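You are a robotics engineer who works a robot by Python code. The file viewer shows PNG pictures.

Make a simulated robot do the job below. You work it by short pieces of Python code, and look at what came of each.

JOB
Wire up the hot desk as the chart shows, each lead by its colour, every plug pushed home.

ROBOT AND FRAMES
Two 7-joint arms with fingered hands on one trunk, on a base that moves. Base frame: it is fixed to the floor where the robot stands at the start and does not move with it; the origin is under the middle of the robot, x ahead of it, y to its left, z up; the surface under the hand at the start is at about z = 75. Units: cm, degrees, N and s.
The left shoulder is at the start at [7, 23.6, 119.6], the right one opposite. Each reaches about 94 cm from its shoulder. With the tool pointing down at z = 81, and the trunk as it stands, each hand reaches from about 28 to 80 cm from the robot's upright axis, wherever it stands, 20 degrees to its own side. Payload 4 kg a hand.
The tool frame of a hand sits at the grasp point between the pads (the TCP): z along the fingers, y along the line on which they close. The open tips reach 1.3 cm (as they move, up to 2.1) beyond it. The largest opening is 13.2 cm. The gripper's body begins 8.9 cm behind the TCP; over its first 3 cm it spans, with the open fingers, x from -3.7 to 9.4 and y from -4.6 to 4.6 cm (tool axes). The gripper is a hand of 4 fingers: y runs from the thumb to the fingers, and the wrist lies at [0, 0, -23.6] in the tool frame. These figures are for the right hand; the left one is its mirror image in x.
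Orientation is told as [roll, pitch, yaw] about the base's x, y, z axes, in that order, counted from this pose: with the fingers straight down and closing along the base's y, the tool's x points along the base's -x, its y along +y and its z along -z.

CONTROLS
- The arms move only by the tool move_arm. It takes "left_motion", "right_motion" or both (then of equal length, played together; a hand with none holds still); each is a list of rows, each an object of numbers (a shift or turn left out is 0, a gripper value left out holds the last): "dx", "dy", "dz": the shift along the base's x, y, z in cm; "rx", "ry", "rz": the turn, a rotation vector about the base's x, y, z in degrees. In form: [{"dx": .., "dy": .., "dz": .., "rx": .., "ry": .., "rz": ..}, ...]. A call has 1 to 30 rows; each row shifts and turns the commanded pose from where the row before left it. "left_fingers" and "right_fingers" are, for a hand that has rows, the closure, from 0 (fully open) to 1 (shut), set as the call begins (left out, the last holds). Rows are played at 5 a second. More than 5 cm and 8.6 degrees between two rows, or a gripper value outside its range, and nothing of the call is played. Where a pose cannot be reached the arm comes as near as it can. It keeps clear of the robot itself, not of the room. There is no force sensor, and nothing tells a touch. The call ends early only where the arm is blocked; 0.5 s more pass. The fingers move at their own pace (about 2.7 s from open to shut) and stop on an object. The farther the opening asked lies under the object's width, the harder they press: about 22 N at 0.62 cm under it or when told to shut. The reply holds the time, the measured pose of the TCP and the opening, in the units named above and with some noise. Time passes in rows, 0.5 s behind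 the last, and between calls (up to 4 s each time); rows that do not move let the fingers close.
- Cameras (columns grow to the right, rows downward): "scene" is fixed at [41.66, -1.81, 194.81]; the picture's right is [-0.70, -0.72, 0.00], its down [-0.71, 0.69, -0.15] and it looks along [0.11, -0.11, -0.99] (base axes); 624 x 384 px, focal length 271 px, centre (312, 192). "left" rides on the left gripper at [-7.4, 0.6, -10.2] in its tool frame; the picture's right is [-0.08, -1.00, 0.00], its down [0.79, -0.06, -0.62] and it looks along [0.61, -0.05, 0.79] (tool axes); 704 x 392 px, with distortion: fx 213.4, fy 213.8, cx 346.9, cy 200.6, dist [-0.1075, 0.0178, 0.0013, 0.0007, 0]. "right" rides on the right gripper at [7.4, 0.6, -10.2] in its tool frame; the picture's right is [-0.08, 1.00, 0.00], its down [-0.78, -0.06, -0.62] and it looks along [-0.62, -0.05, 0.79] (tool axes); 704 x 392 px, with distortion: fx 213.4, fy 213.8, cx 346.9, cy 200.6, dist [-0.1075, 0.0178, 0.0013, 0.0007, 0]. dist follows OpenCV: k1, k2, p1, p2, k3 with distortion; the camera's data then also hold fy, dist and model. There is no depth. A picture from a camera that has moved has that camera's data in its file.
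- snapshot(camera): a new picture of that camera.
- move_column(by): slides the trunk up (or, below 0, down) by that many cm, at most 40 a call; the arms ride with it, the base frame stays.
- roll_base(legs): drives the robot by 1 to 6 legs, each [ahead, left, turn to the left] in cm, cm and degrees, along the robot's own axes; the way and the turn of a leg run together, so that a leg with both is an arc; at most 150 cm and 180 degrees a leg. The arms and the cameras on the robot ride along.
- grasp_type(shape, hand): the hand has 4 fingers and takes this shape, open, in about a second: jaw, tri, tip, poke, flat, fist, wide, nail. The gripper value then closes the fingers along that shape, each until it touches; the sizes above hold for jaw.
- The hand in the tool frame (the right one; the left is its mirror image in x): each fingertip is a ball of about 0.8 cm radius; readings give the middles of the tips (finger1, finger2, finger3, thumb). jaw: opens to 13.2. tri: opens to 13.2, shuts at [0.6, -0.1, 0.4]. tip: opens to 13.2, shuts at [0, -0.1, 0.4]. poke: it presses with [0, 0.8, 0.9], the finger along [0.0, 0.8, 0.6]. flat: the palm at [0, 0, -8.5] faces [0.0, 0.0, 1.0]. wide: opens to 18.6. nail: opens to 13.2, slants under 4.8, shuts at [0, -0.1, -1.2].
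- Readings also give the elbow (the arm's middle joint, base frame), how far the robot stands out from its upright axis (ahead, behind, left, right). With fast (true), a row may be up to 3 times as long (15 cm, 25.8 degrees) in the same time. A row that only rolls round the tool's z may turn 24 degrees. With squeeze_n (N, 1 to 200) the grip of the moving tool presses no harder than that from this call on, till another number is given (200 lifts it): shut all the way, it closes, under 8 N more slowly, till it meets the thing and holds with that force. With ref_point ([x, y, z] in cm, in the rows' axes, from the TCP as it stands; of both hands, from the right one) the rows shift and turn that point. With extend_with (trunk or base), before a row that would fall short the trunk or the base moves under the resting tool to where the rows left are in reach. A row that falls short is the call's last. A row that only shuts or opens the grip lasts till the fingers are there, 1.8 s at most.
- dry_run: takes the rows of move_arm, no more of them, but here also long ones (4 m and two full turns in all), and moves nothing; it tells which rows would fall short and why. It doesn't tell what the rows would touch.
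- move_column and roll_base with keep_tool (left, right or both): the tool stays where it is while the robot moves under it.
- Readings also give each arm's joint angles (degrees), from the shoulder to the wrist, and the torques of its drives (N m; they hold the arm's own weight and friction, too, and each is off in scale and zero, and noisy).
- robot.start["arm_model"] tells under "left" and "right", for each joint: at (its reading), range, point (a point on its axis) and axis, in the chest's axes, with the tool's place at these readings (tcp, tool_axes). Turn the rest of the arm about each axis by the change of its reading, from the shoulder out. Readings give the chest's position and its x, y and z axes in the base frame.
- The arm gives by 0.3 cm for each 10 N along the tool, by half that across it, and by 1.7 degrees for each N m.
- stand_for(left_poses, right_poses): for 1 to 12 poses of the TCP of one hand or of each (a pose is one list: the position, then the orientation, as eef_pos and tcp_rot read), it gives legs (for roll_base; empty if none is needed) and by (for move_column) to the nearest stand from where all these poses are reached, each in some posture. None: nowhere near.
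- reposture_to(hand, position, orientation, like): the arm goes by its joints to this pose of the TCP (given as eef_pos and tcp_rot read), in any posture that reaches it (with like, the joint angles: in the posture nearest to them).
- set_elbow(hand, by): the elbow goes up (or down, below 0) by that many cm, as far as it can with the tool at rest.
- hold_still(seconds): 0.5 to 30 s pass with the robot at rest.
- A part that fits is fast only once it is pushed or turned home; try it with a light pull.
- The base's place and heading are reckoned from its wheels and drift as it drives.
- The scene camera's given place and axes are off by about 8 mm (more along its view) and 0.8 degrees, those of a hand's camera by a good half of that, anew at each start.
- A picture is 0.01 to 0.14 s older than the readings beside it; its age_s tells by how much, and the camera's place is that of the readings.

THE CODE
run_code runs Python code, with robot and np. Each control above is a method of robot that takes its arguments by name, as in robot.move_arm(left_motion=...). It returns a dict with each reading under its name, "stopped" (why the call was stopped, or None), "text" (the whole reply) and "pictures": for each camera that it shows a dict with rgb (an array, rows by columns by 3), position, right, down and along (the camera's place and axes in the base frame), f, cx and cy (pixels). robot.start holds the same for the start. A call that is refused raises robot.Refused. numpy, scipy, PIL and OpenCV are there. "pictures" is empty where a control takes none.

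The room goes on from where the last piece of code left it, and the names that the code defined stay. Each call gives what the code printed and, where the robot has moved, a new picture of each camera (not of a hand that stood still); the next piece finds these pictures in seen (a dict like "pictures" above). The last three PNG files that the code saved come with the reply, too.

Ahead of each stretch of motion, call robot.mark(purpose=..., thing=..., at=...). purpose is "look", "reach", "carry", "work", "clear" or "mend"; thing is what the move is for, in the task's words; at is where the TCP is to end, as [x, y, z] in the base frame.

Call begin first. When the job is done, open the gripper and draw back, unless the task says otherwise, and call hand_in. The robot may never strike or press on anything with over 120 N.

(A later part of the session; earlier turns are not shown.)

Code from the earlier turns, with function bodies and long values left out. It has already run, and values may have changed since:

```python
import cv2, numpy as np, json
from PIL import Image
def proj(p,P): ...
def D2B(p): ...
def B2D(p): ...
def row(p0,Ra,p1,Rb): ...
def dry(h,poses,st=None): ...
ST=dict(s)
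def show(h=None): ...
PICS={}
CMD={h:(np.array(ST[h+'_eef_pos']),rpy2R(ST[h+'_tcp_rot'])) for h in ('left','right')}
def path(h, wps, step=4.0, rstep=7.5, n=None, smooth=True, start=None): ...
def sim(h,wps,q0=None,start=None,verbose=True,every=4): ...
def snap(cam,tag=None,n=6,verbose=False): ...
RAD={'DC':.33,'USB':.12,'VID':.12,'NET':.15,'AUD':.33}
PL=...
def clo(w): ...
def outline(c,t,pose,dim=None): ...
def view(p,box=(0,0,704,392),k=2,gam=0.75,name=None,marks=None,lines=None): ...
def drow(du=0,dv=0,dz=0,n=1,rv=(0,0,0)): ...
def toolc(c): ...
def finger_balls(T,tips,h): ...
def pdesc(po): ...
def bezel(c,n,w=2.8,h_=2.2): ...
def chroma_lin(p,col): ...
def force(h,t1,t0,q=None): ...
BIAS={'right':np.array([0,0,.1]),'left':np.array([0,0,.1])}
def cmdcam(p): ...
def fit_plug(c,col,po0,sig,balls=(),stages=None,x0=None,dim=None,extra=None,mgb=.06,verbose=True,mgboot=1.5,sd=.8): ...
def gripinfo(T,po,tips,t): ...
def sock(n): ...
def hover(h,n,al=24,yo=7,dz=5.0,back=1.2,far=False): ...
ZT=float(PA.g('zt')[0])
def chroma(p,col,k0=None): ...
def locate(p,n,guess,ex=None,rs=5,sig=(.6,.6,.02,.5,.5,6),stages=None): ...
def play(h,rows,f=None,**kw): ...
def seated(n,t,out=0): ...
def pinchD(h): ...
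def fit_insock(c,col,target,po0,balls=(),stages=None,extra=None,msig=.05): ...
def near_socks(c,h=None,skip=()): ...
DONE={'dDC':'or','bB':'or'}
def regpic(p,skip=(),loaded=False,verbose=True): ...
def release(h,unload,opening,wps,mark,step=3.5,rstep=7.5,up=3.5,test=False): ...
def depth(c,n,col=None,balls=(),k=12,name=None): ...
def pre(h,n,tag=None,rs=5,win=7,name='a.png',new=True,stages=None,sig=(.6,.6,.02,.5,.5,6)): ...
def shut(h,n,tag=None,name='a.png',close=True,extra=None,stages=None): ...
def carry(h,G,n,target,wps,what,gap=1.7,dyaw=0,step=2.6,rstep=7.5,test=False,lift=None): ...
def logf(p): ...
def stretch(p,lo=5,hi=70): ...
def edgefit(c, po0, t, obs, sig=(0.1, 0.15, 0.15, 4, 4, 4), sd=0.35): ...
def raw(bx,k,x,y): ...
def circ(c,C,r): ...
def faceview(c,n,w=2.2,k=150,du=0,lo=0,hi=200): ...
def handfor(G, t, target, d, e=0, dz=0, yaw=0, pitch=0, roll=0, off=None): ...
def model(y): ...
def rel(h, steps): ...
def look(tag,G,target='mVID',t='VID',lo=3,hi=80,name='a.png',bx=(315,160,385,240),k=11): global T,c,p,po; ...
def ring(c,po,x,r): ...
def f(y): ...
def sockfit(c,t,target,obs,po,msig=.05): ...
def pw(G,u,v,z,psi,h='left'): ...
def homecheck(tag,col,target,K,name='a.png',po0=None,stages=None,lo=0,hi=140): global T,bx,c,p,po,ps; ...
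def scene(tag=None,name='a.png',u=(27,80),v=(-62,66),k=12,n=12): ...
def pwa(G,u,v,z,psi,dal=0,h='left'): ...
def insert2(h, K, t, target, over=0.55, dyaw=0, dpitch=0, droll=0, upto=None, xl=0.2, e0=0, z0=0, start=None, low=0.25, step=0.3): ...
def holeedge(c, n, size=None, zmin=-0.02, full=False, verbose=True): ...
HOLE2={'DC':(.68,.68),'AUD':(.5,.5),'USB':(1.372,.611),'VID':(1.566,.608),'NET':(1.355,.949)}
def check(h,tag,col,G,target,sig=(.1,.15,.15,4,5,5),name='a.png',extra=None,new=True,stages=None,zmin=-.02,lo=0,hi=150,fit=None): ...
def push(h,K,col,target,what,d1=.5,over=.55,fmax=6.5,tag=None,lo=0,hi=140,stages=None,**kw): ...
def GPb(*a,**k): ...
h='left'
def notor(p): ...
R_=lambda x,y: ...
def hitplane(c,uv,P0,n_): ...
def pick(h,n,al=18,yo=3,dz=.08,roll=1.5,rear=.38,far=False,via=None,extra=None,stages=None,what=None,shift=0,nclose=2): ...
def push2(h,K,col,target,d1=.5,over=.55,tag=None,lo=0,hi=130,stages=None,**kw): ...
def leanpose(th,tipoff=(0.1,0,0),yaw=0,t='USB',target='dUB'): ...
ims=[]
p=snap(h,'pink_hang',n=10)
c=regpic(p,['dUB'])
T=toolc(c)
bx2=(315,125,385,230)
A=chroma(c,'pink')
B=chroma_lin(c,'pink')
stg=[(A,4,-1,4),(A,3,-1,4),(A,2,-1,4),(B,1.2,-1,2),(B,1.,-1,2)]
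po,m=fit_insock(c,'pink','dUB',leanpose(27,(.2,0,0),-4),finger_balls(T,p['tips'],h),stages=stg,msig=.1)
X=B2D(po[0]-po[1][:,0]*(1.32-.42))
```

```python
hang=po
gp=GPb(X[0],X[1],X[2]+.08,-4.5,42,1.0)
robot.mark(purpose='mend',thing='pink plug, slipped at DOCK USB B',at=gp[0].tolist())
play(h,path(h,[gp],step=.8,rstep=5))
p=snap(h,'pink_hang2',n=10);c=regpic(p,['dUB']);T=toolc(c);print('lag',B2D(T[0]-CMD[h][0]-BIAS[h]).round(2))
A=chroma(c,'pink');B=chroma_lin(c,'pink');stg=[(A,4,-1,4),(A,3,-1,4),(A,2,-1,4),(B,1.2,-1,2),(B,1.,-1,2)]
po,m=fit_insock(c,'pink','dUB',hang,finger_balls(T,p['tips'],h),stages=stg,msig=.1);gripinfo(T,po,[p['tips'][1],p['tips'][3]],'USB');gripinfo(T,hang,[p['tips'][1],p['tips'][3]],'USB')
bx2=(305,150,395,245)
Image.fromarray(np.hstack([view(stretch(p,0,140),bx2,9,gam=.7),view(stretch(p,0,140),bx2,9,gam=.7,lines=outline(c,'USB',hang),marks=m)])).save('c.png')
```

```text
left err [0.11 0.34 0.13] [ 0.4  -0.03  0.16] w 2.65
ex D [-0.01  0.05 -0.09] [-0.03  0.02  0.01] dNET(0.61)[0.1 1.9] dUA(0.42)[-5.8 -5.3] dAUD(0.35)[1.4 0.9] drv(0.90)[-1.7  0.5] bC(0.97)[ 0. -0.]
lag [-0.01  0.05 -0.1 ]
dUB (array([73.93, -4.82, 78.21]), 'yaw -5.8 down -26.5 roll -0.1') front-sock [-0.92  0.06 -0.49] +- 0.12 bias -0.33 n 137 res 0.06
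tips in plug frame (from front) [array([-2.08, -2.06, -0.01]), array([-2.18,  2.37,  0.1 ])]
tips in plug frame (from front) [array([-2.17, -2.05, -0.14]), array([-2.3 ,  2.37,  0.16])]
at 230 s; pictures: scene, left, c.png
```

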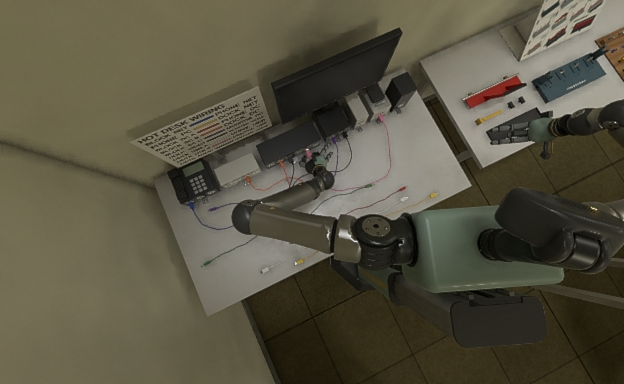

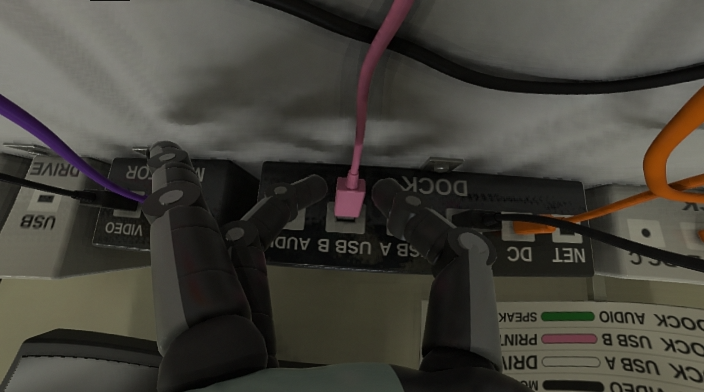

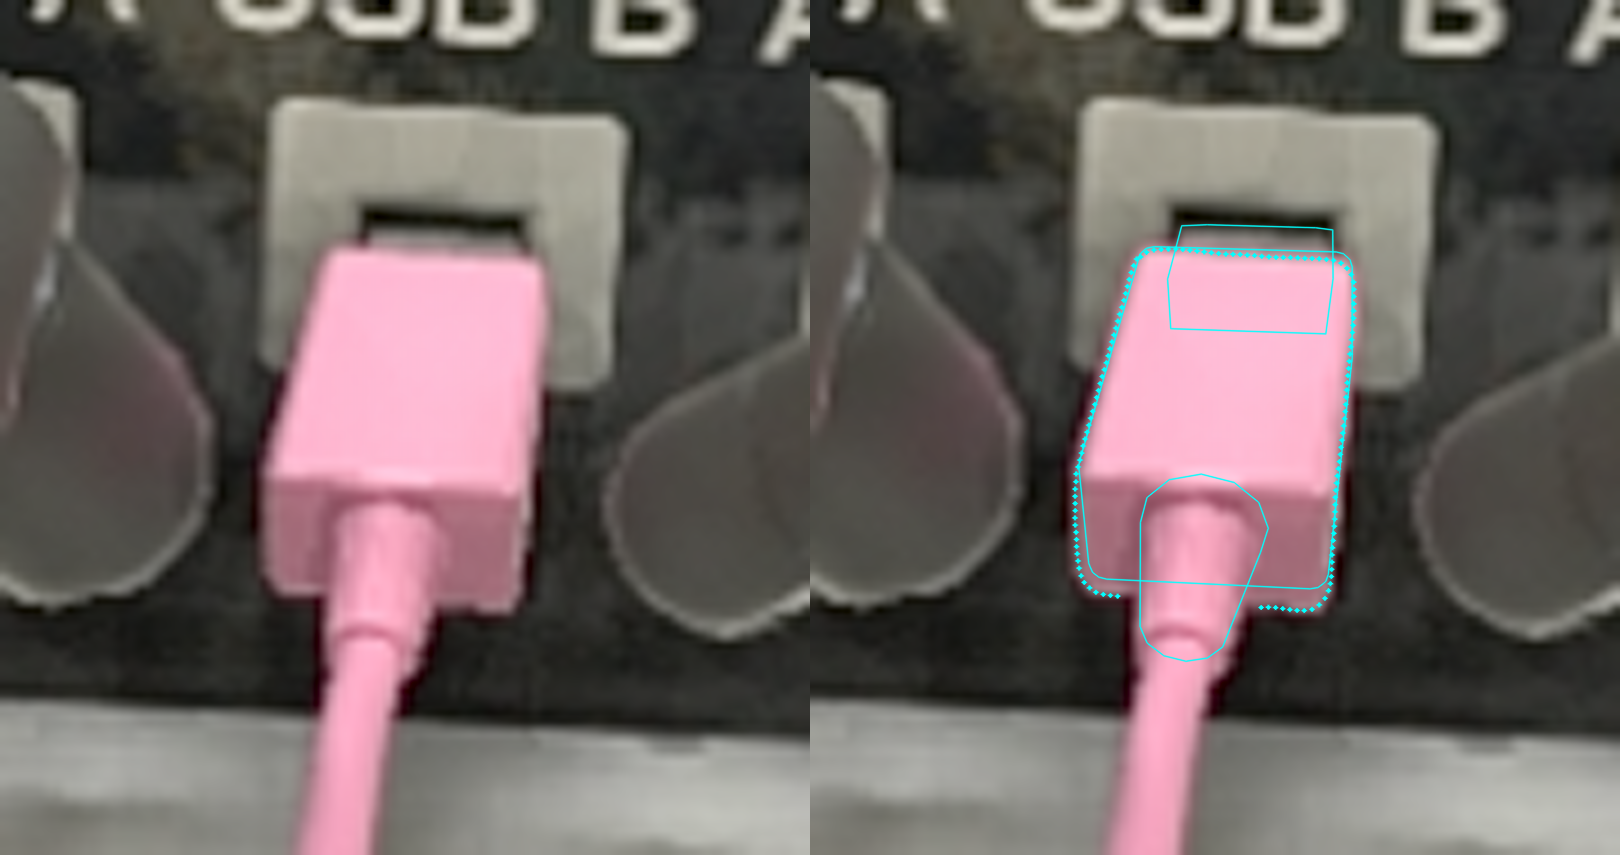

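```python
hang=po
play(h,drow(du=-.1,dv=.04,dz=-.03)+drow(n=2),1.0);print(ST[h+'_fingertips'])
p=snap(h,'pink_regrip',n=10);c=regpic(p,['dUB']);T=toolc(c);print('lag',B2D(T[0]-CMD[h][0]-BIAS[h]).round(2))
A=chroma(c,'pink');B=chroma_lin(c,'pink');stg=[(A,4,-1,4),(A,3,-1,4),(A,2,-1,4),(B,1.2,-1,2),(B,1.,-1,2)]
po,m=fit_plug(c,'pink',hang,(.1,.15,.1,4,4,4),finger_balls(T,p['tips'],h),stages=stg);print(pdesc(po));gripinfo(T,po,[p['tips'][1],p['tips'][3]],'USB')
print('tip',(B2D(po[0]+po[1][:,0]*(1.32+1.1))-sock('dUB')).round(2))
Image.fromarray(np.hstack([view(stretch(p,0,180),bx2,9,gam=.7),view(stretch(p,0,180),bx2,9,gam=.7,lines=outline(c,'USB',po),marks=m)])).save('c.png')
```

```text
left err [0.04 0.32 0.02] [ 0.25 -0.12  0.13] w 1.22
[[-2.32, 10.0, -0.93], [-0.02, 1.42, 0.49], [2.35, 9.94, -0.95], [0.05, -1.61, 0.33]]
ex D [-0.01 -0.09 -0.08] [-0.02  0.01 -0.03] dNET(0.60)[0.6 1.1] dUA(0.39)[ 5.3 -3.8] dAUD(0.36)[-6.   1.2] drv(0.86)[-1.2 -0.5] bC(0.97)[-0. -0.]
lag [-0.01 -0.1  -0.09]
plug x [-0.02 -0.17  0.02  0.32 -1.16  1.42 -0.31] +- [0.07 0.01 0.06 1.21 1.2  0.67 0.17] n 99 res 0.14
(array([73.88, -4.99, 78.22]), 'yaw -4.2 down -27.7 roll -0.5')
tips in plug frame (from front) [array([-2.2 , -1.3 ,  0.03]), array([-2.18,  1.73,  0.19])]
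tip [-0.   -0.15  0.05]
at 231 s; pictures: scene, left, c.png
```

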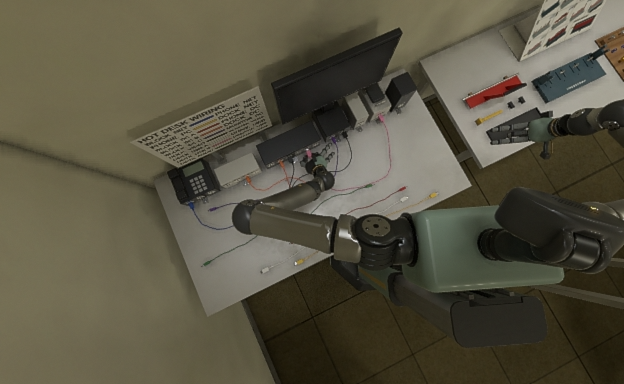

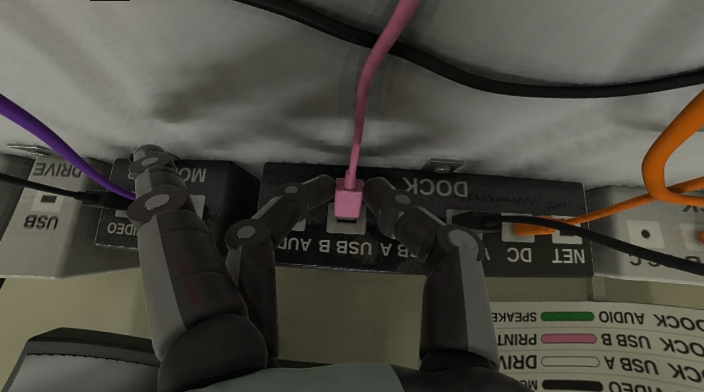

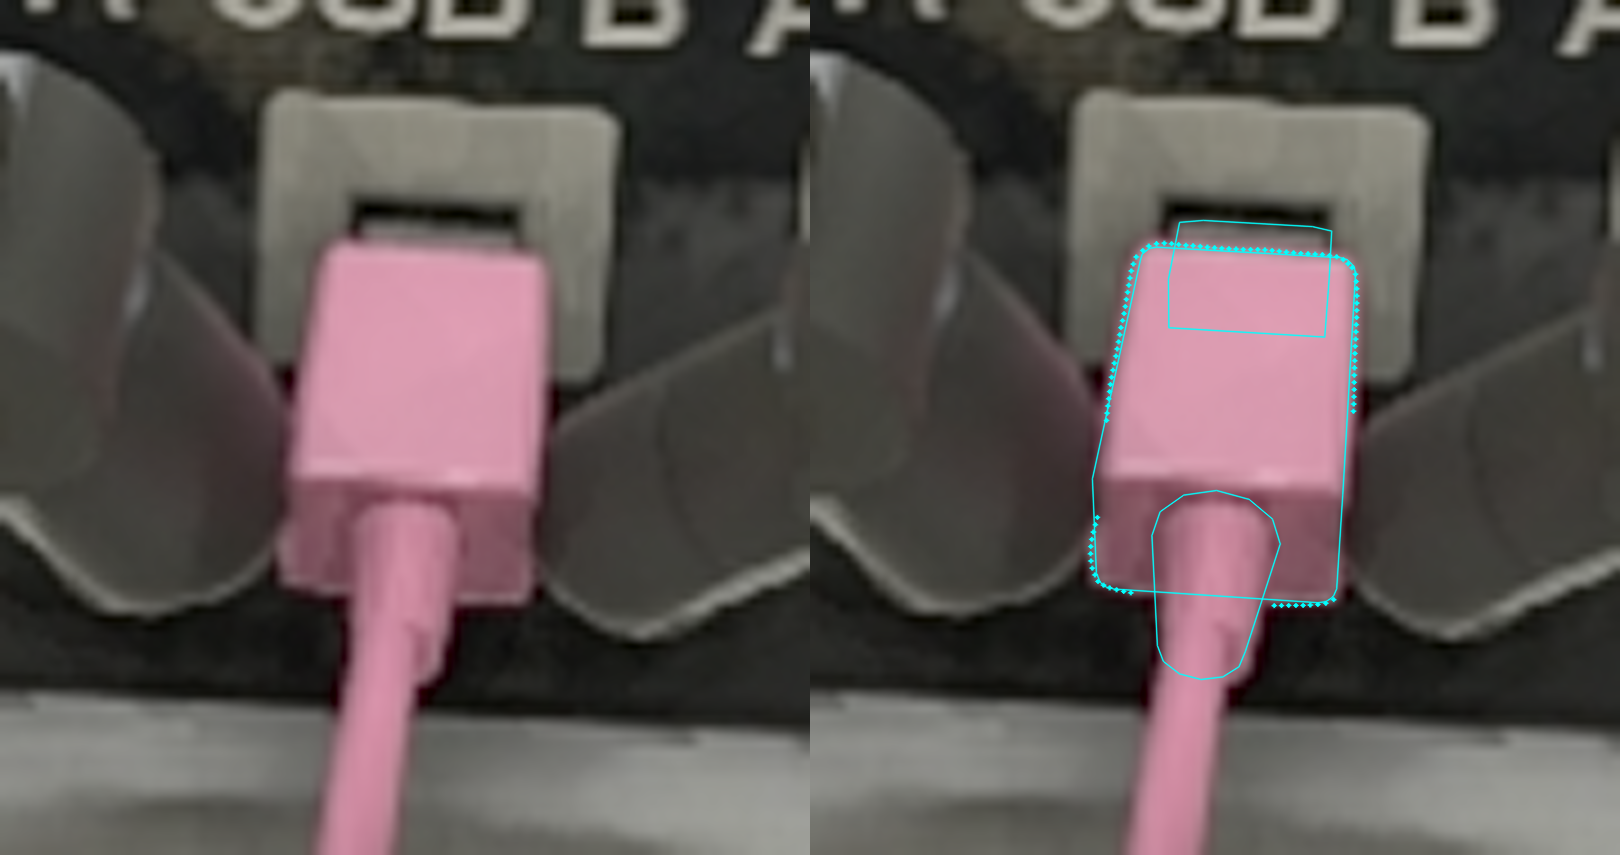

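```python
G=(T[1].T@(po[0]-T[0]),T[1].T@po[1])
ws=[handfor(G,'USB','dUB',d_,0,0,-3.8+.33,pt,0) for d_,pt in((-.25,-23),(-.35,-17),(-.4,-11),(-.45,-5),(-.45,0))]
P=[CMD[h]]+ws;play(h,[row(*a,*b) for a,b in zip(P[:-1],P[1:])]);print(ST[h+'_fingertips'])
K=check(h,'dUB_3','pink',G,'dUB',hi=130,sig=(.05,.1,.05,2,2,2))
```

```text
left err [0.06 0.47 0.08] [0.39 0.17 0.36] w 1.35
[[-2.32, 8.08, 0.2], [-0.02, 1.41, 0.52], [2.29, 8.7, 0.02], [-0.02, -1.43, 0.23]]
ex D [-0.06  0.09 -0.15] [-0.2   0.02  0.15] dNET(0.98)[ 0.1 -0.1] dUA(0.37)[ 4.9 -4.7] dUB(0.94)[-0.   0.1] dAUD(0.29)[-4.8 -5.3] drv(0.97)[0.  0.1] bC(0.98)[-0.1 -0.1]
dUB hole offset [-0.021 -0.008] res 0.002 
lag [-0.06  0.11 -0.14]
plug x [ 0.05 -0.04  0.06  2.38 -0.7   1.13  0.  ] +- [0.04 0.01 0.03 1.19 1.03 0.91 0.16] n 70 res 0.11
(array([73.13, -4.77, 79.2 ]), 'yaw -2.3 down -0.6 roll 2.5') front-sock [-1.56  0.18 -0.08] tip-sock [-0.47  0.14 -0.07]
idle tip [ 73.85 -13.35  80.2 ] clear when home -0.15
tips in plug frame (from front) [array([-2.26, -1.23,  0.  ]), array([-2.29,  1.62,  0.16])]
at 232 s; pictures: scene, left, a.png
```

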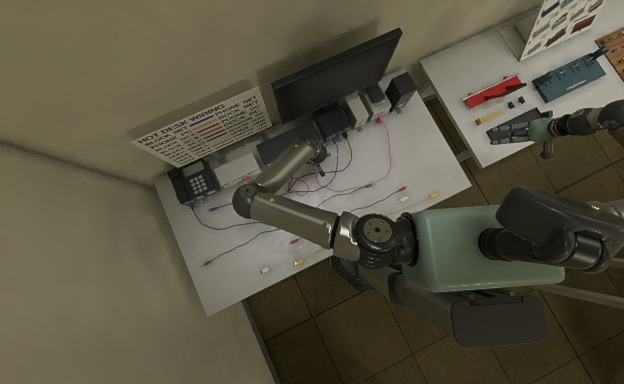

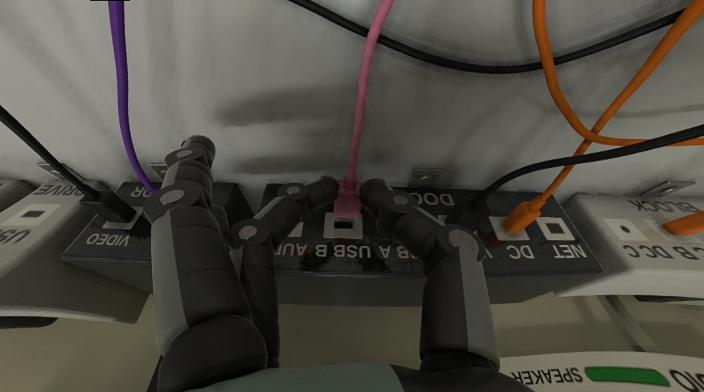

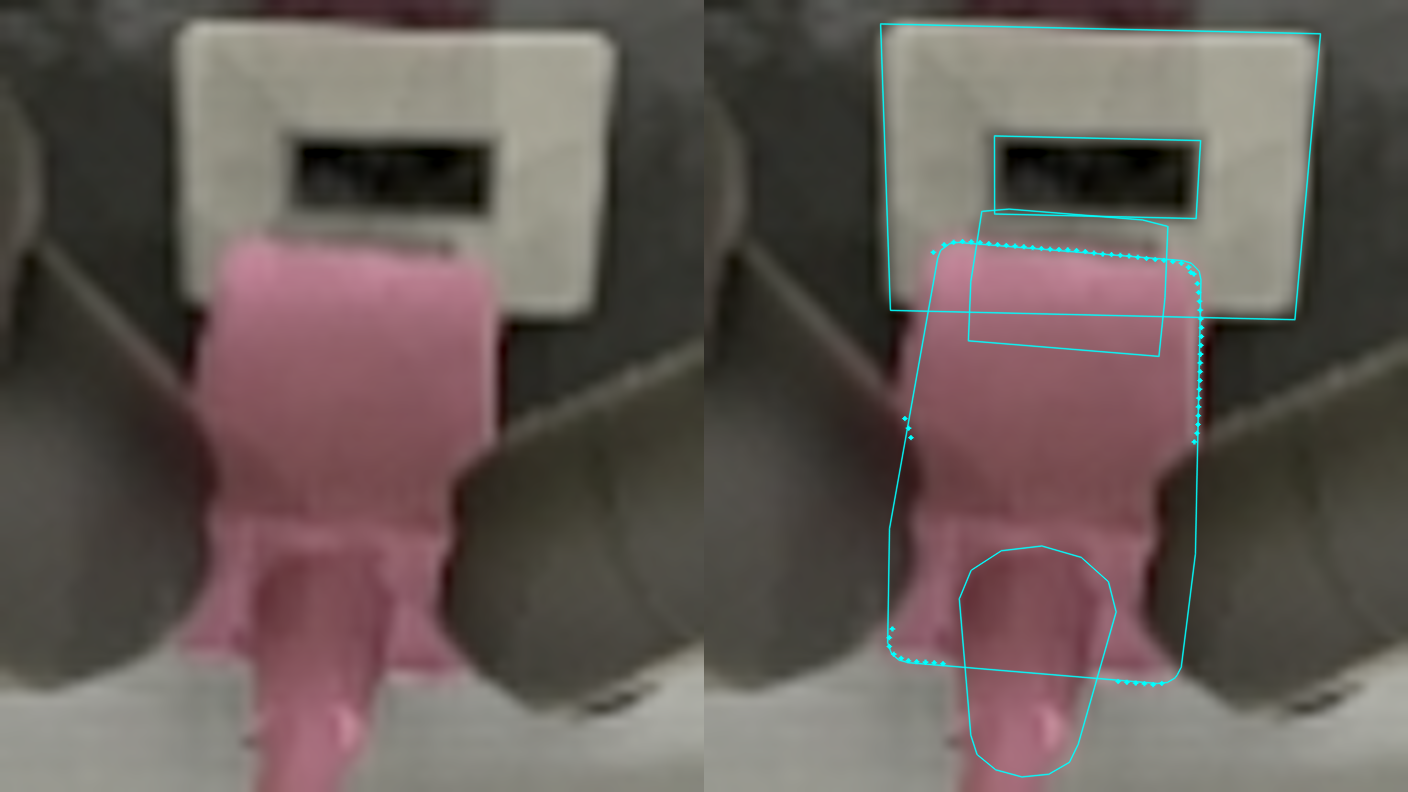

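```python
push(h,K,'pink','dUB','pink plug into DOCK USB B',hi=130,droll=-2.2,dpitch=.3,low=0,over=.6,fmax=8)
```

```text
left err [-0.14  0.44  0.05] [ 0.26 -0.19  0.17] w 1.35
entry force [ 5.9 -0.2 -3.6] lag [-0.21 -0.03 -0.03]
left err [-0.66  0.4   0.12] [0.58 0.29 0.14] w 1.35
home force [13.6  0.2 -4.1] [[-2.28, 7.97, 0.32], [-0.02, 1.41, 0.52], [2.29, 8.7, 0.02], [-0.02, -1.43, 0.23]]
ex D [-0.74  0.09 -0.14] [-0.05  0.   -0.15] dNET(0.98)[0.2 0. ] dUA(0.27)[-4.4  0.5] dAUD(0.22)[4.4 5. ] drv(0.97)[-0. -0.] bC(0.98)[-0.1  0. ]
lag [-0.67 -0.05  0.  ]
if no slip: front [-0.09 -0.16  0.01]
dUB (array([74.68, -5.01, 79.18]), 'yaw -0.2 down -5.0 roll 2.1') front-sock [-0.02 -0.02  0.01] +- 0.07 bias -0.42 n 91 res 0.14
tips in plug frame (from front) [array([-2.37, -1.27,  0.24]), array([-2.26,  1.59,  0.31]), array([-0.56, -8.58,  1.64]), array([-4.98, -7.69,  0.58])]
at 235 s; pictures: scene, left, a.png
```

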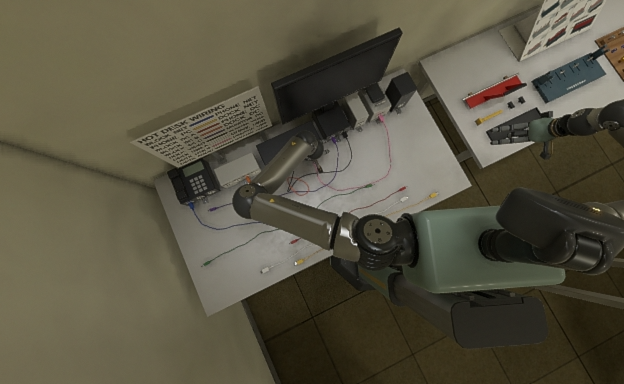

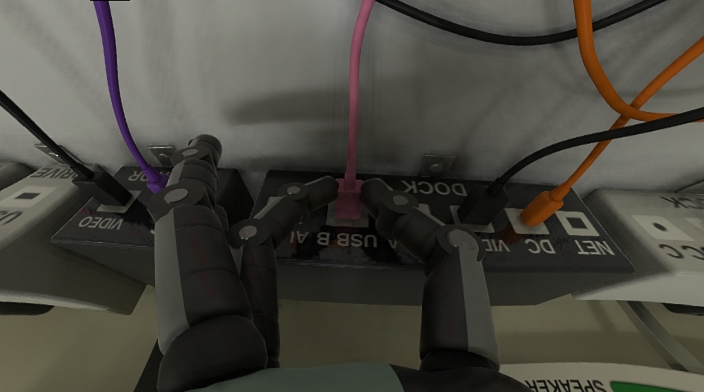

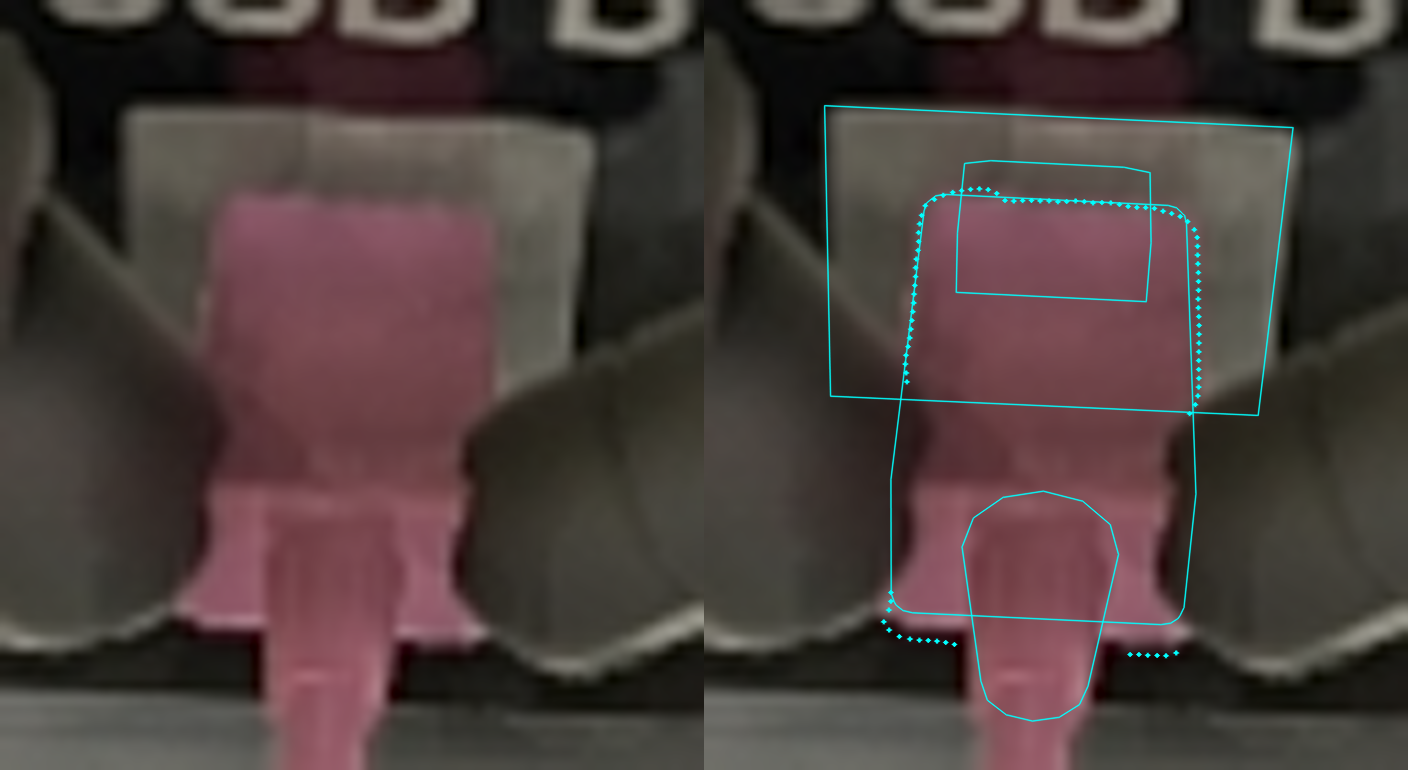

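```python
DONE['dUB']='pink';n='purL';PL[n]=[70.2,44.7,80.]
hv=GPb(71.3,44.3,80.3,-2,18,1)
w0=[GPb(69.5,1,84.3,-2,18,1)];w1=[GPb(69,30,84.3,-2,18,1),GPb(70.3,41.5,83,-2,18,1),hv]
release(h,.65,2.3,w0+w1,None,test=True);sim(h,w0+w1,every=4)
release(h,.65,2.3,w0,dict(purpose='reach',thing='purple lead, free plug',at=hv[0].tolist()))
play(h,path(h,w1,step=4),clo(.3));show(h)
c=pre(h,n,rs=14,win=12);print(ST[h+'_fingertips'])
```

```text
every row is in reach
left fingertips at the last pose, as now bent (base frame): [[77.2, 12.6, 79.7], [81.6, 18.1, 80.1], [81.0, 10.5, 81.5], [82.5, 20.6, 80.2]]
0 [ 61.  74. -89. 116. -57. -31.  53.] 0.0 [ 54.  24. 123.]
4 [ 58.  98. -92. 122. -43. -23.  35.] 0.0 [ 44.  30. 129.]
8 [ 55. 109. -97. 107. -31.  -4.  16.] 0.0 [ 38.  32. 133.]
12 [  54.  103. -104.   77.  -24.   18.    6.] 0.0 [ 41.  31. 131.]
13 [  53.   97. -109.   66.  -19.   24.    7.] 0.0 [ 43.  30. 129.]
left err [0.03 0.32 0.11] [ 0.45 -0.3   0.32] w 1.34
left err [-0.1   0.31  0.19] [ 0.42 -0.31  0.62] w 2.31
left D [69.18  1.05 84.73] rpy [0.6, 18.3, 160.6] w 2.31 q [59.9, 84.8, -88.2, 126.5, -56.0, -33.4, 53.2] el [ 50.  27. 126.]
left err [0.06 0.42 0.2 ] [ 0.23 -0.21  0.45] w 0.29
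left D [71.14 44.46 80.74] rpy [0.8, 18.2, 160.5] w 0.29 q [53.6, 97.6, -110.2, 65.8, -17.2, 23.7, 8.1] el [ 43.  30. 129.]
ex D [ 0.05  0.13 -0.01] [ 0.04 -0.01 -0.  ] bNET(0.98)[0.1 0.1] bA(0.34)[ 4.5 -1. ] pDC(0.36)[-4.8 -2.4] bC(0.97)[-0.  -0.1] pPC(0.51)[0.  0.4]
bias [0.13 0.41 0.19]
plug x [-0.01  0.01  0.   -0.02  0.11  2.24  0.09] +- [0.01 0.02 0.02 0.5  0.49 0.69 0.08] n 122 res 0.09
purL [70.13 44.45 82.24]
[[-2.32, 10.04, -1.18], [-0.01, 0.86, 0.47], [2.3, 10.14, -1.22], [0.0, -1.06, 0.24]]
at 241 s; pictures: scene, left, a.png
```

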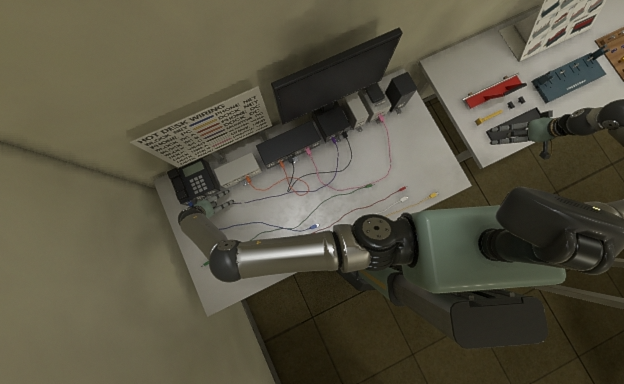

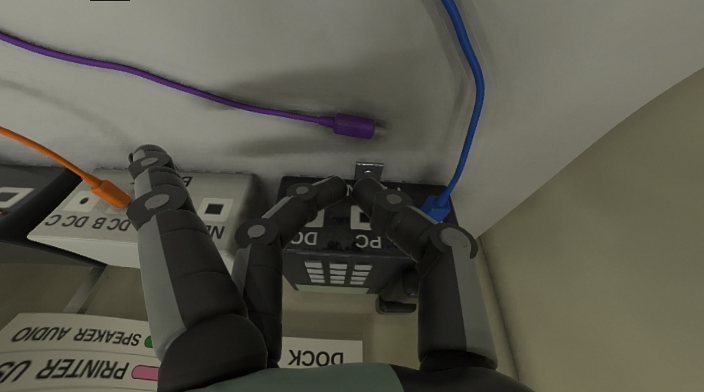

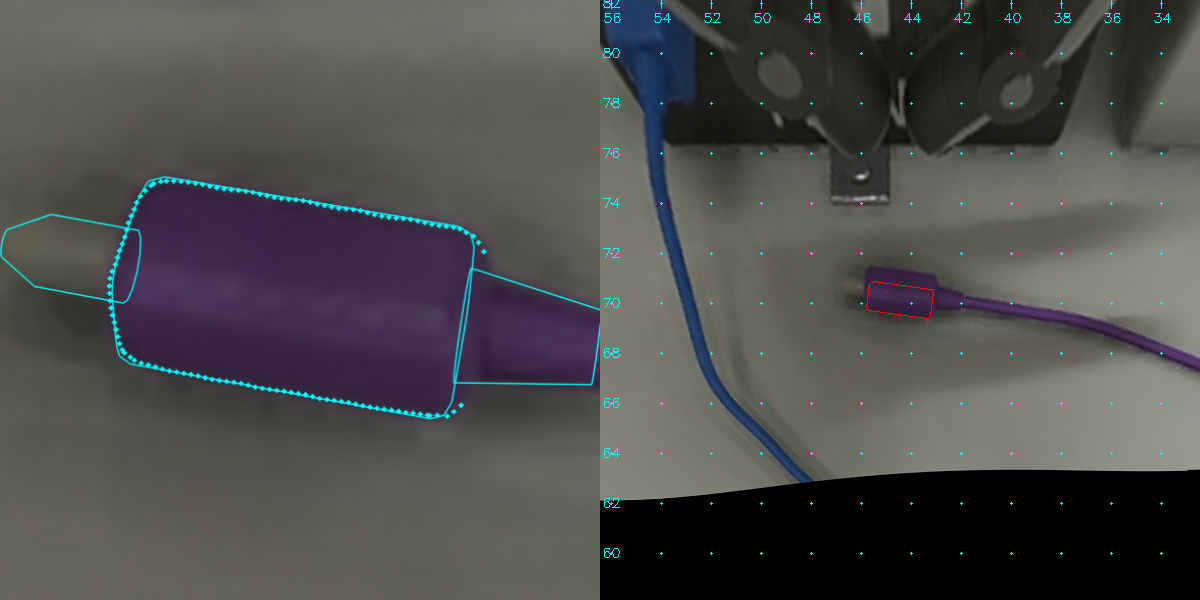

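```python
a=GPb(72.15,44.2,78.0,-2,18,2.5);b=GPb(72.15,44.15,76.7,-2,18,2.5);c_=GPb(71.9,44.1,ZT+1.12,-2,18,2.5);e_=GPb(65.5,43.0,ZT+1.12,3,18,2.5)
robot.mark(purpose='work',thing='purple plug, slid clear of the phone',at=e_[0].tolist());t_=ST[h+'_joint torques']
play(h,path(h,[a],step=1.5)+[row(*a,*b),row(*b,*c_)]+path(h,[e_],step=1.1,start=c_));print(force(h,ST[h+'_joint torques'],t_)[0])
p=snap(h,'pur_nudged',n=6);Image.fromarray(view(stretch(p,0,160),(150,40,560,300),3,gam=.8)).save('c.png')
```

```text
left err [0.01 0.36 0.07] [ 0.61 -0.18  0.38] w 0.33
[-0.9 -0.4  0.6]
at 244 s; pictures: scene, left, c.png
```

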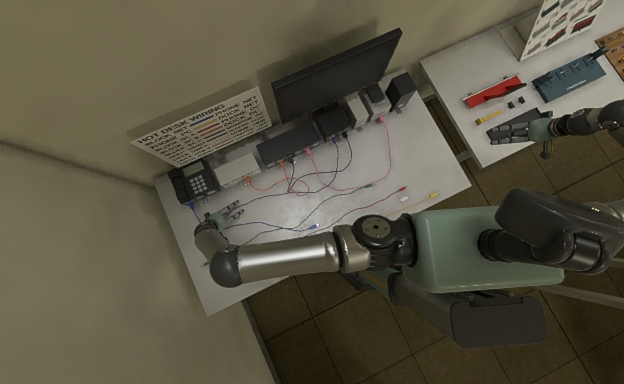

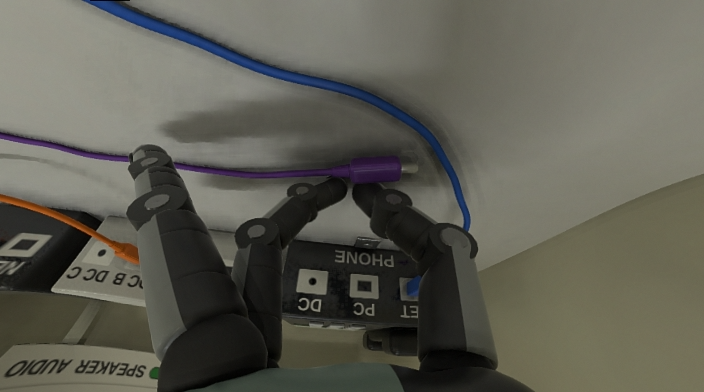

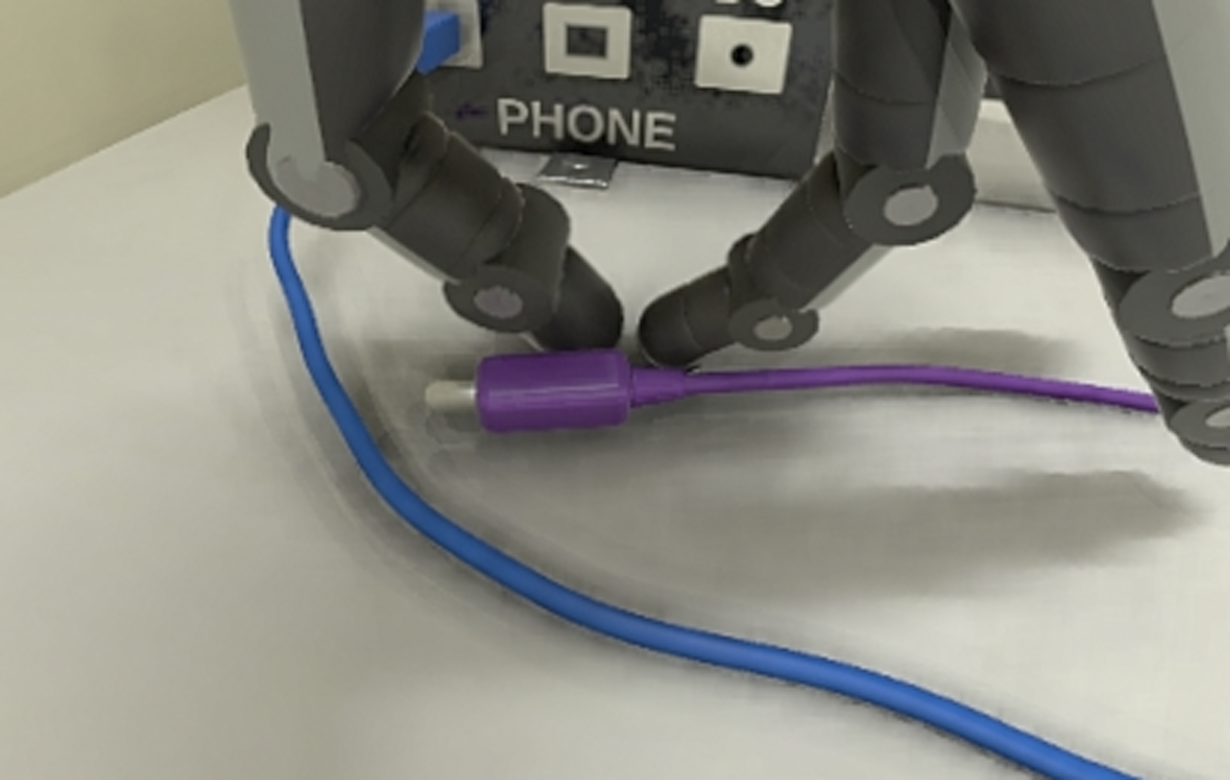

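```python
c=regpic(p);PL[n],im=locate(c if False else cmdcam(p),n,[64.2,44.7,97],rs=8)
hv=hover(h,n,al=18,yo=1,dz=3.6,back=.6)
wps=[GPb(66.1,43.0,77.6,3,18,2.5),GPb(64.5,43,80,40,18,2.5),hv]
print(dry(h,wps,ST)['text'][:200]);sim(h,wps,every=4)
robot.mark(purpose='reach',thing='purple lead, free plug',at=hv[0].tolist())
play(h,[row(*CMD[h],*GPb(65.9,43.0,76.6,3,18,2.5))])
play(h,path(h,wps,step=2.5,rstep=8.3),clo(2.2))
c=pre(h,n,rs=6,win=9);print(ST[h+'_fingertips'])
```

```text
ex D [-0.04  0.03 -0.01] [ 0.   -0.   -0.03] dNET(0.98)[-0.1 -0. ] bNET(0.30)[ 4.5 -0. ] bA(0.01)[3.9 0.9] pDC(0.98)[0.1 0. ] bC(0.98)[0.1 0. ] pPC(0.98)[-0.  0.]
plug x [-0.01 -0.02  0.   -0.03  0.39  8.77 -0.25] +- [0.01 0.02 0.02 0.5  0.48 0.76 0.08] n 143 res 0.14
purL [ 63.94  44.18 105.77]
every row is in reach
left fingertips at the last pose, as now bent (base frame): [[84.4, 17.5, 80.7], [75.4, 20.7, 79.5], [84.7, 21.8, 82.3], [73.4, 20.8, 79.6]]
0 [  51.  102. -115.   78.   -9.   15.   21.] 0.0 [ 41.  31. 130.]
4 [  55.  107. -111.   87.  -21.    0.   47.] 0.0 [ 39.  32. 132.]
8 [  60.  104. -109.   87.  -35.   -8.   76.] 0.0 [ 40.  32. 130.]
12 [  64.   98. -108.   81.  -49.   -8.  106.] 0.0 [ 43.  31. 128.]
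13 [  64.   96. -108.   78.  -53.   -7.  113.] 0.0 [ 44.  30. 128.]
left err [-0.01  0.4   0.06] [ 0.41 -0.09  0.32] w 0.33
left err [0.02 0.38 0.14] [0.27 0.6  0.49] w 2.29
ex D [-0.   -0.06 -0.  ] [-0.01 -0.   -0.01] pDC(0.97)[-0. -0.] pPC(0.38)[ 2.  -7.3]
bias [0.12 0.3  0.19]
plug x [ 0.07 -0.02 -0.    0.05  0.02  0.12  0.45] +- [0.03 0.01 0.02 0.49 0.49 0.51 0.09] n 99 res 0.09
purL [ 64.03  44.23 105.88]
[[-2.32, 10.04, -1.18], [0.01, 1.89, 0.53], [2.3, 10.14, -1.22], [0.04, -2.15, 0.25]]
at 247 s; pictures: scene, left, a.png
```

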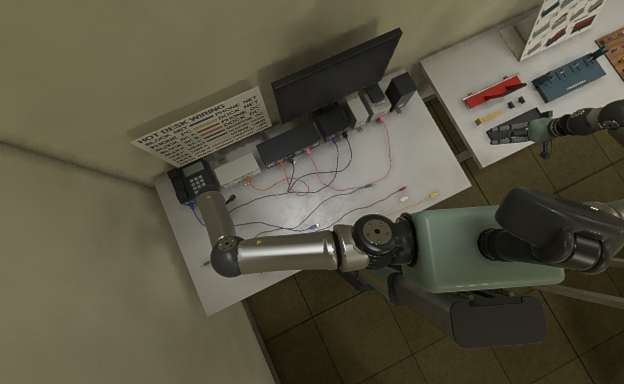

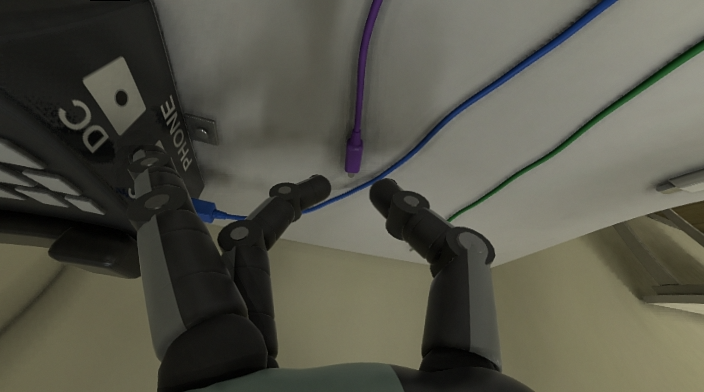

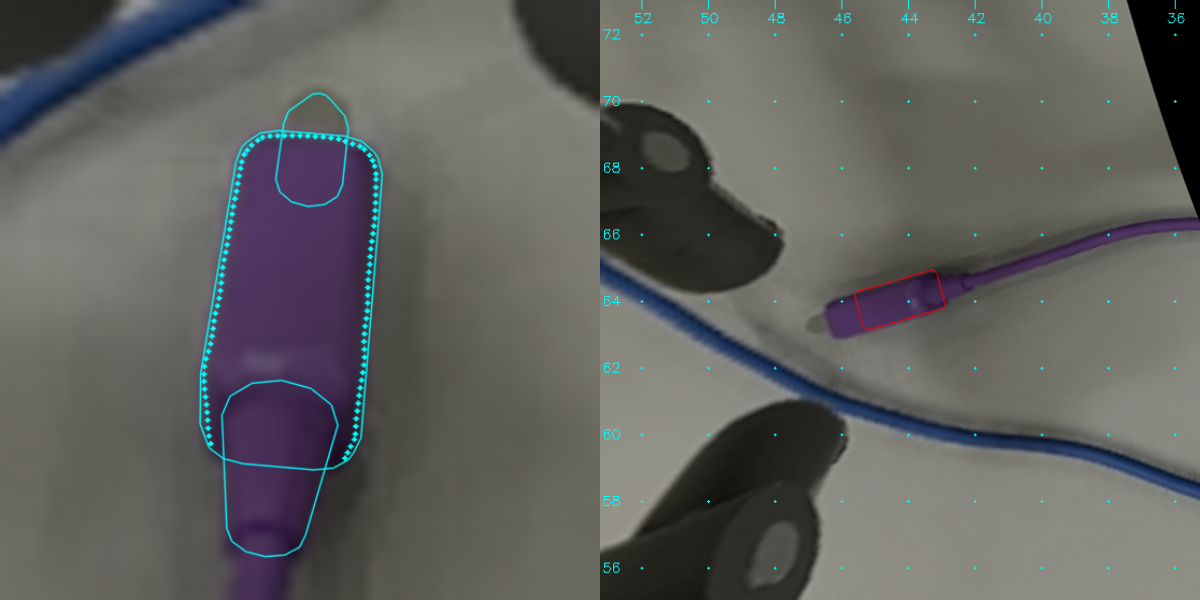

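```python
print(list(PICS.keys()));print(RAD)
ks=[k for k in PICS if k.startswith('purR') or k.startswith('or')]
ims=[]
for k in ks:
    pp_=PICS[k]
    im=view(stretch(pp_,0,150) if 'rgbf' in pp_ else pp_,(317,160,387,235),4,gam=.7).copy();cv2.putText(im,k,(3,14),0,.5,(0,255,255),1);ims.append(im)
while len(ims)%6:ims.append(ims[0]*0)
Image.fromarray(np.vstack([np.hstack(ims[i:i+6]) for i in range(0,len(ims),6)])).save('c.png')
```

```text
['s1_scene', 's1_right', 's1_left', 's2_scene', 's2_right', 's2_left', 'orL_pre', 's0_scene', 's0_right', 's0_left', 'orL_low', 'orL_shut', 'orL_ins', 'orL_half', 'obs_left', 'orL_home', 'obs_left2', 'orL_home2', 'obs_left3', 'orL_pull', 'obs_left4', 'orL_pull2', 'obs_left5', 'orL_h3', 'orL_h4', 'obs_left6', 'obs_left7', 'orR_pre', 'obs_left8', 'orR_shut', 'orR_ins', 'orR_home', 'obs_left9', 'obs_left10', 's3_right', 'L_a', 'L_b', 'pinkR_pre', 'pinkR_shut', 'pinkR_ins', 'pinkR_home', 'R_obs', 'pinkR_re', 'pinkR_re2', 'pinkR_home2', 'pinkR_home3', 'pinkR_home4', 'blackR_pre', 'R_obs2', 'blackR_shut', 'blackR_ins', 'blackR_home', 'blackR_home2', 'blackR_back', 'blackR_re', 'blackR_half', 'blackR_half2', 'blackR_half2b', 'blackR_half3', 'blackR_half4', 'blackR_half5', 'blackR_re2', 'blackR_home3', 'blackR_home4', 'blackR_home5', 'sc5', 'purR_pre', 'purR_low', 'purR_shut', 'purR_ins', 'purR_home', 'purR_re', 'purR_home2', 'sc6', 'blueR_pre', 'sc7', 'blueR_shut', 'sc8', 'sc9', 'sc10', 'blueR_ins', 'blueR_ins2', 'pNET_home', 'pNET_home2', 'sc11', 'blueL_pre', 'sc12', 'ring0', 'ring1', 'sc13', 'blueL_pre2', 'blueL_low', 'blueL_park', 'sc14', 'blueL_park2', 'blackL_pre', 'sc_ctx', 'l_ctx', 'blackL_down', 'blackL_shut', 'black_rake', 'dVID_1', 'dVID_2', 'dVID_home', 'dVID_home2', 'pinkL_pre', 'pinkL_shut', 'dUB_1', 'dUB_2', 'dUB_home', 'pink_hang',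 'pink_hang2', 'pink_regrip', 'dUB_3', 'purL_pre', 'pur_nudged']
{'DC': 0.33, 'USB': 0.12, 'VID': 0.12, 'NET': 0.15, 'AUD': 0.33}
at 247 s; pictures: c.png
```

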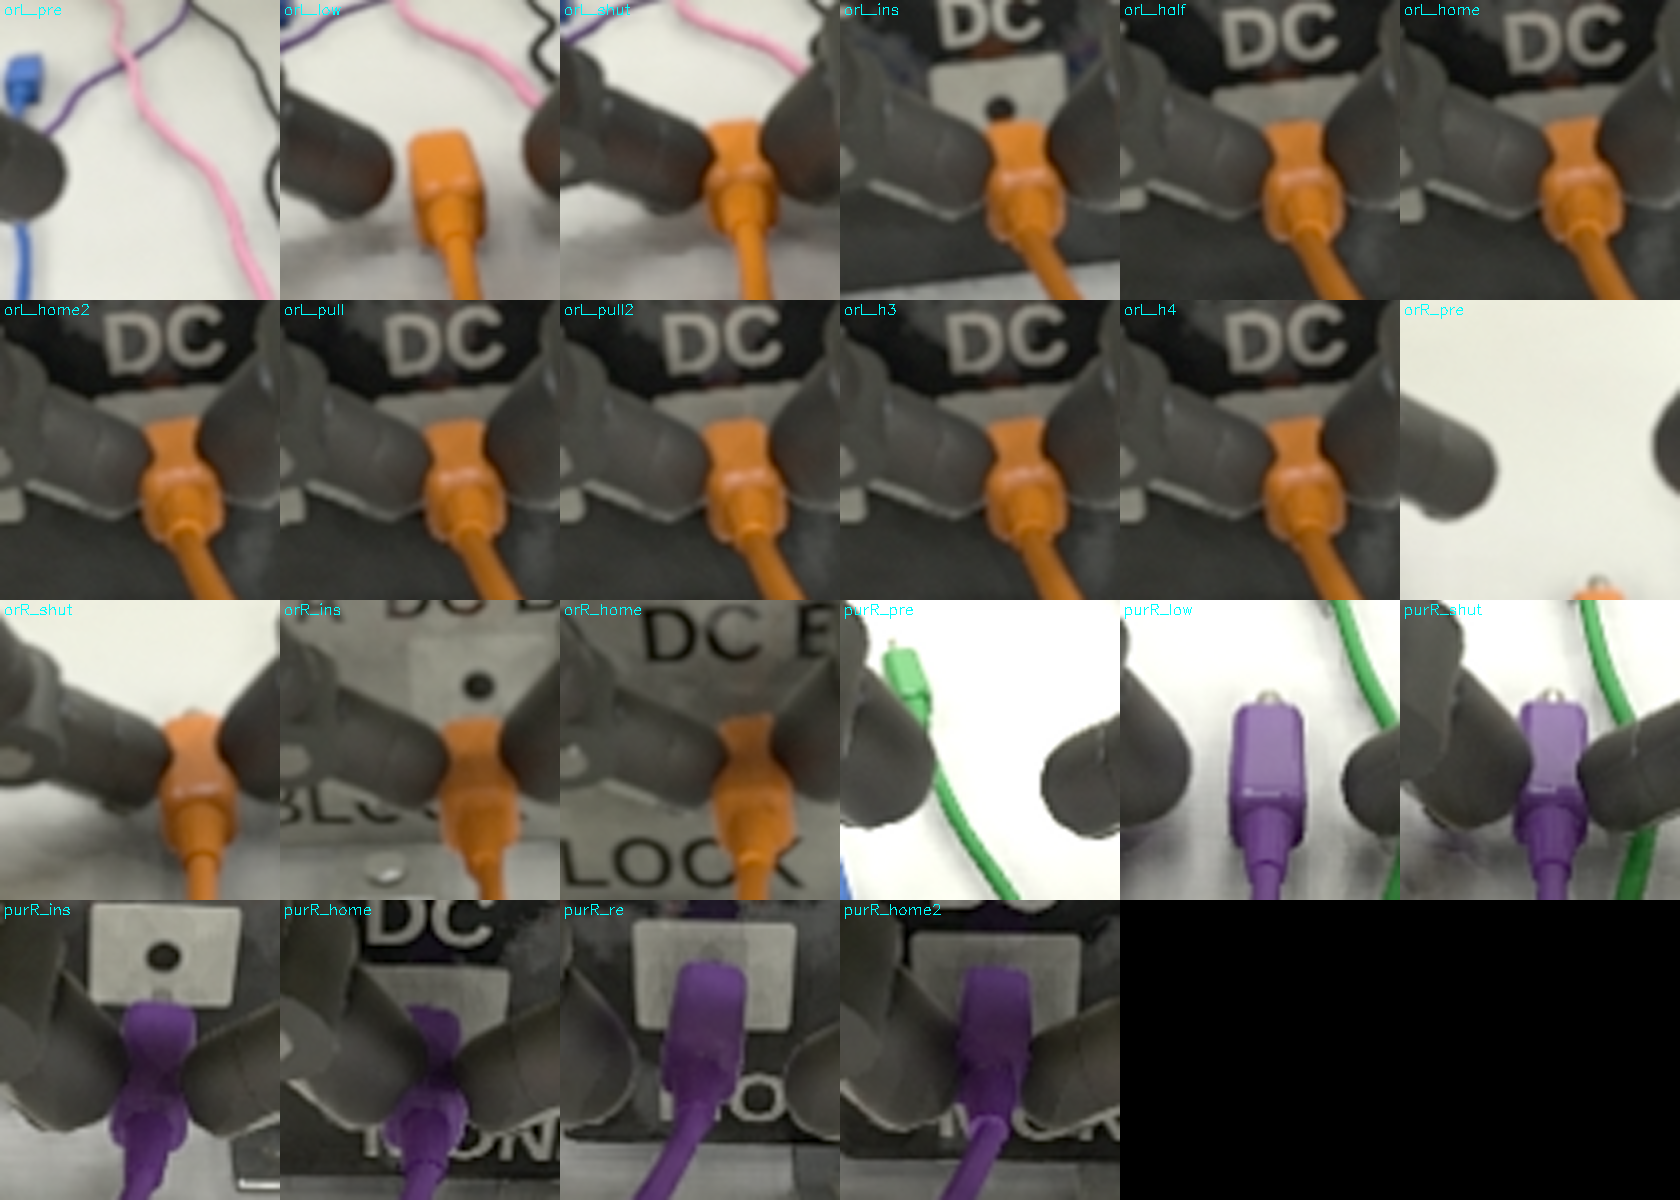

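```python
def cordpts(c,col,u,v,z=ZT+.2,k=20):
    A=np.clip(chroma(c,col),0,None)
    us=np.arange(u[0],u[1],1/k);out=[]
    for v_ in v:
        uv=proj(c,np.array([D2B((u_,v_,z)) for u_ in us]));a=cv2.remap(A.astype(np.float32),uv[:,0].astype(np.float32)[None],uv[:,1].astype(np.float32)[None],cv2.INTER_LINEAR)[0]
        w_=np.clip(a-.5*a.max(),0,None);out.append((float((w_@us)/max(w_.sum(),1e-9)),v_,float((w_>0).sum()/k),float(a.max())))
    return np.array(out).round(2)
c1=regpic(PICS['pur_nudged']);c2=regpic(PICS['purL_pre'])
print(np.hstack([cordpts(c1,'blue',(56,63),np.arange(36,47,1.)),cordpts(c2,'blue',(56,63),np.arange(36,47,1.))]))
print(B2D(c1['position']),B2D(c2['position']))
```

```text
ex D [-0.04  0.07 -0.01] [ 0.   -0.   -0.03] dNET(0.98)[-0.1 -0. ] bNET(0.30)[ 4.5 -0. ] bA(0.01)[3.9 0.9] pDC(0.98)[0.1 0. ] bC(0.98)[0.1 0. ] pPC(0.98)[-0.  0.]
ex D [-0.01 -0.03  0.01] [-0.01 -0.   -0.01] pDC(0.97)[-0. -0.] pPC(0.38)[ 2.  -7.3]
[[58.5  36.    0.45 63.18 58.58 36.    0.45 59.54]
 [58.86 37.    0.45 61.99 58.96 37.    0.45 58.4 ]
 [59.23 38.    0.45 62.75 59.3  38.    0.45 57.03]
 [59.48 39.    0.4  61.25 59.54 39.    0.45 52.33]
 [59.62 40.    0.45 57.49 59.71 40.    0.4  49.54]
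 [59.68 41.    0.45 52.93 59.8  41.    0.4  47.75]
 [59.79 42.    0.45 52.43 59.89 42.    0.4  52.44]
 [60.01 43.    0.45 52.12 60.08 43.    0.45 52.83]
 [60.36 44.    0.45 55.11 60.34 44.    0.45 52.47]
 [60.76 45.    0.45 54.84 60.62 45.    0.45 52.6 ]
 [61.26 46.    0.45 55.48 60.93 46.    0.5  51.75]]
[55.22225895 41.80934403 83.88095039] [67.72157377 33.47650565 87.24655336]
at 247 s; pictures: none, as the robot has not moved
```

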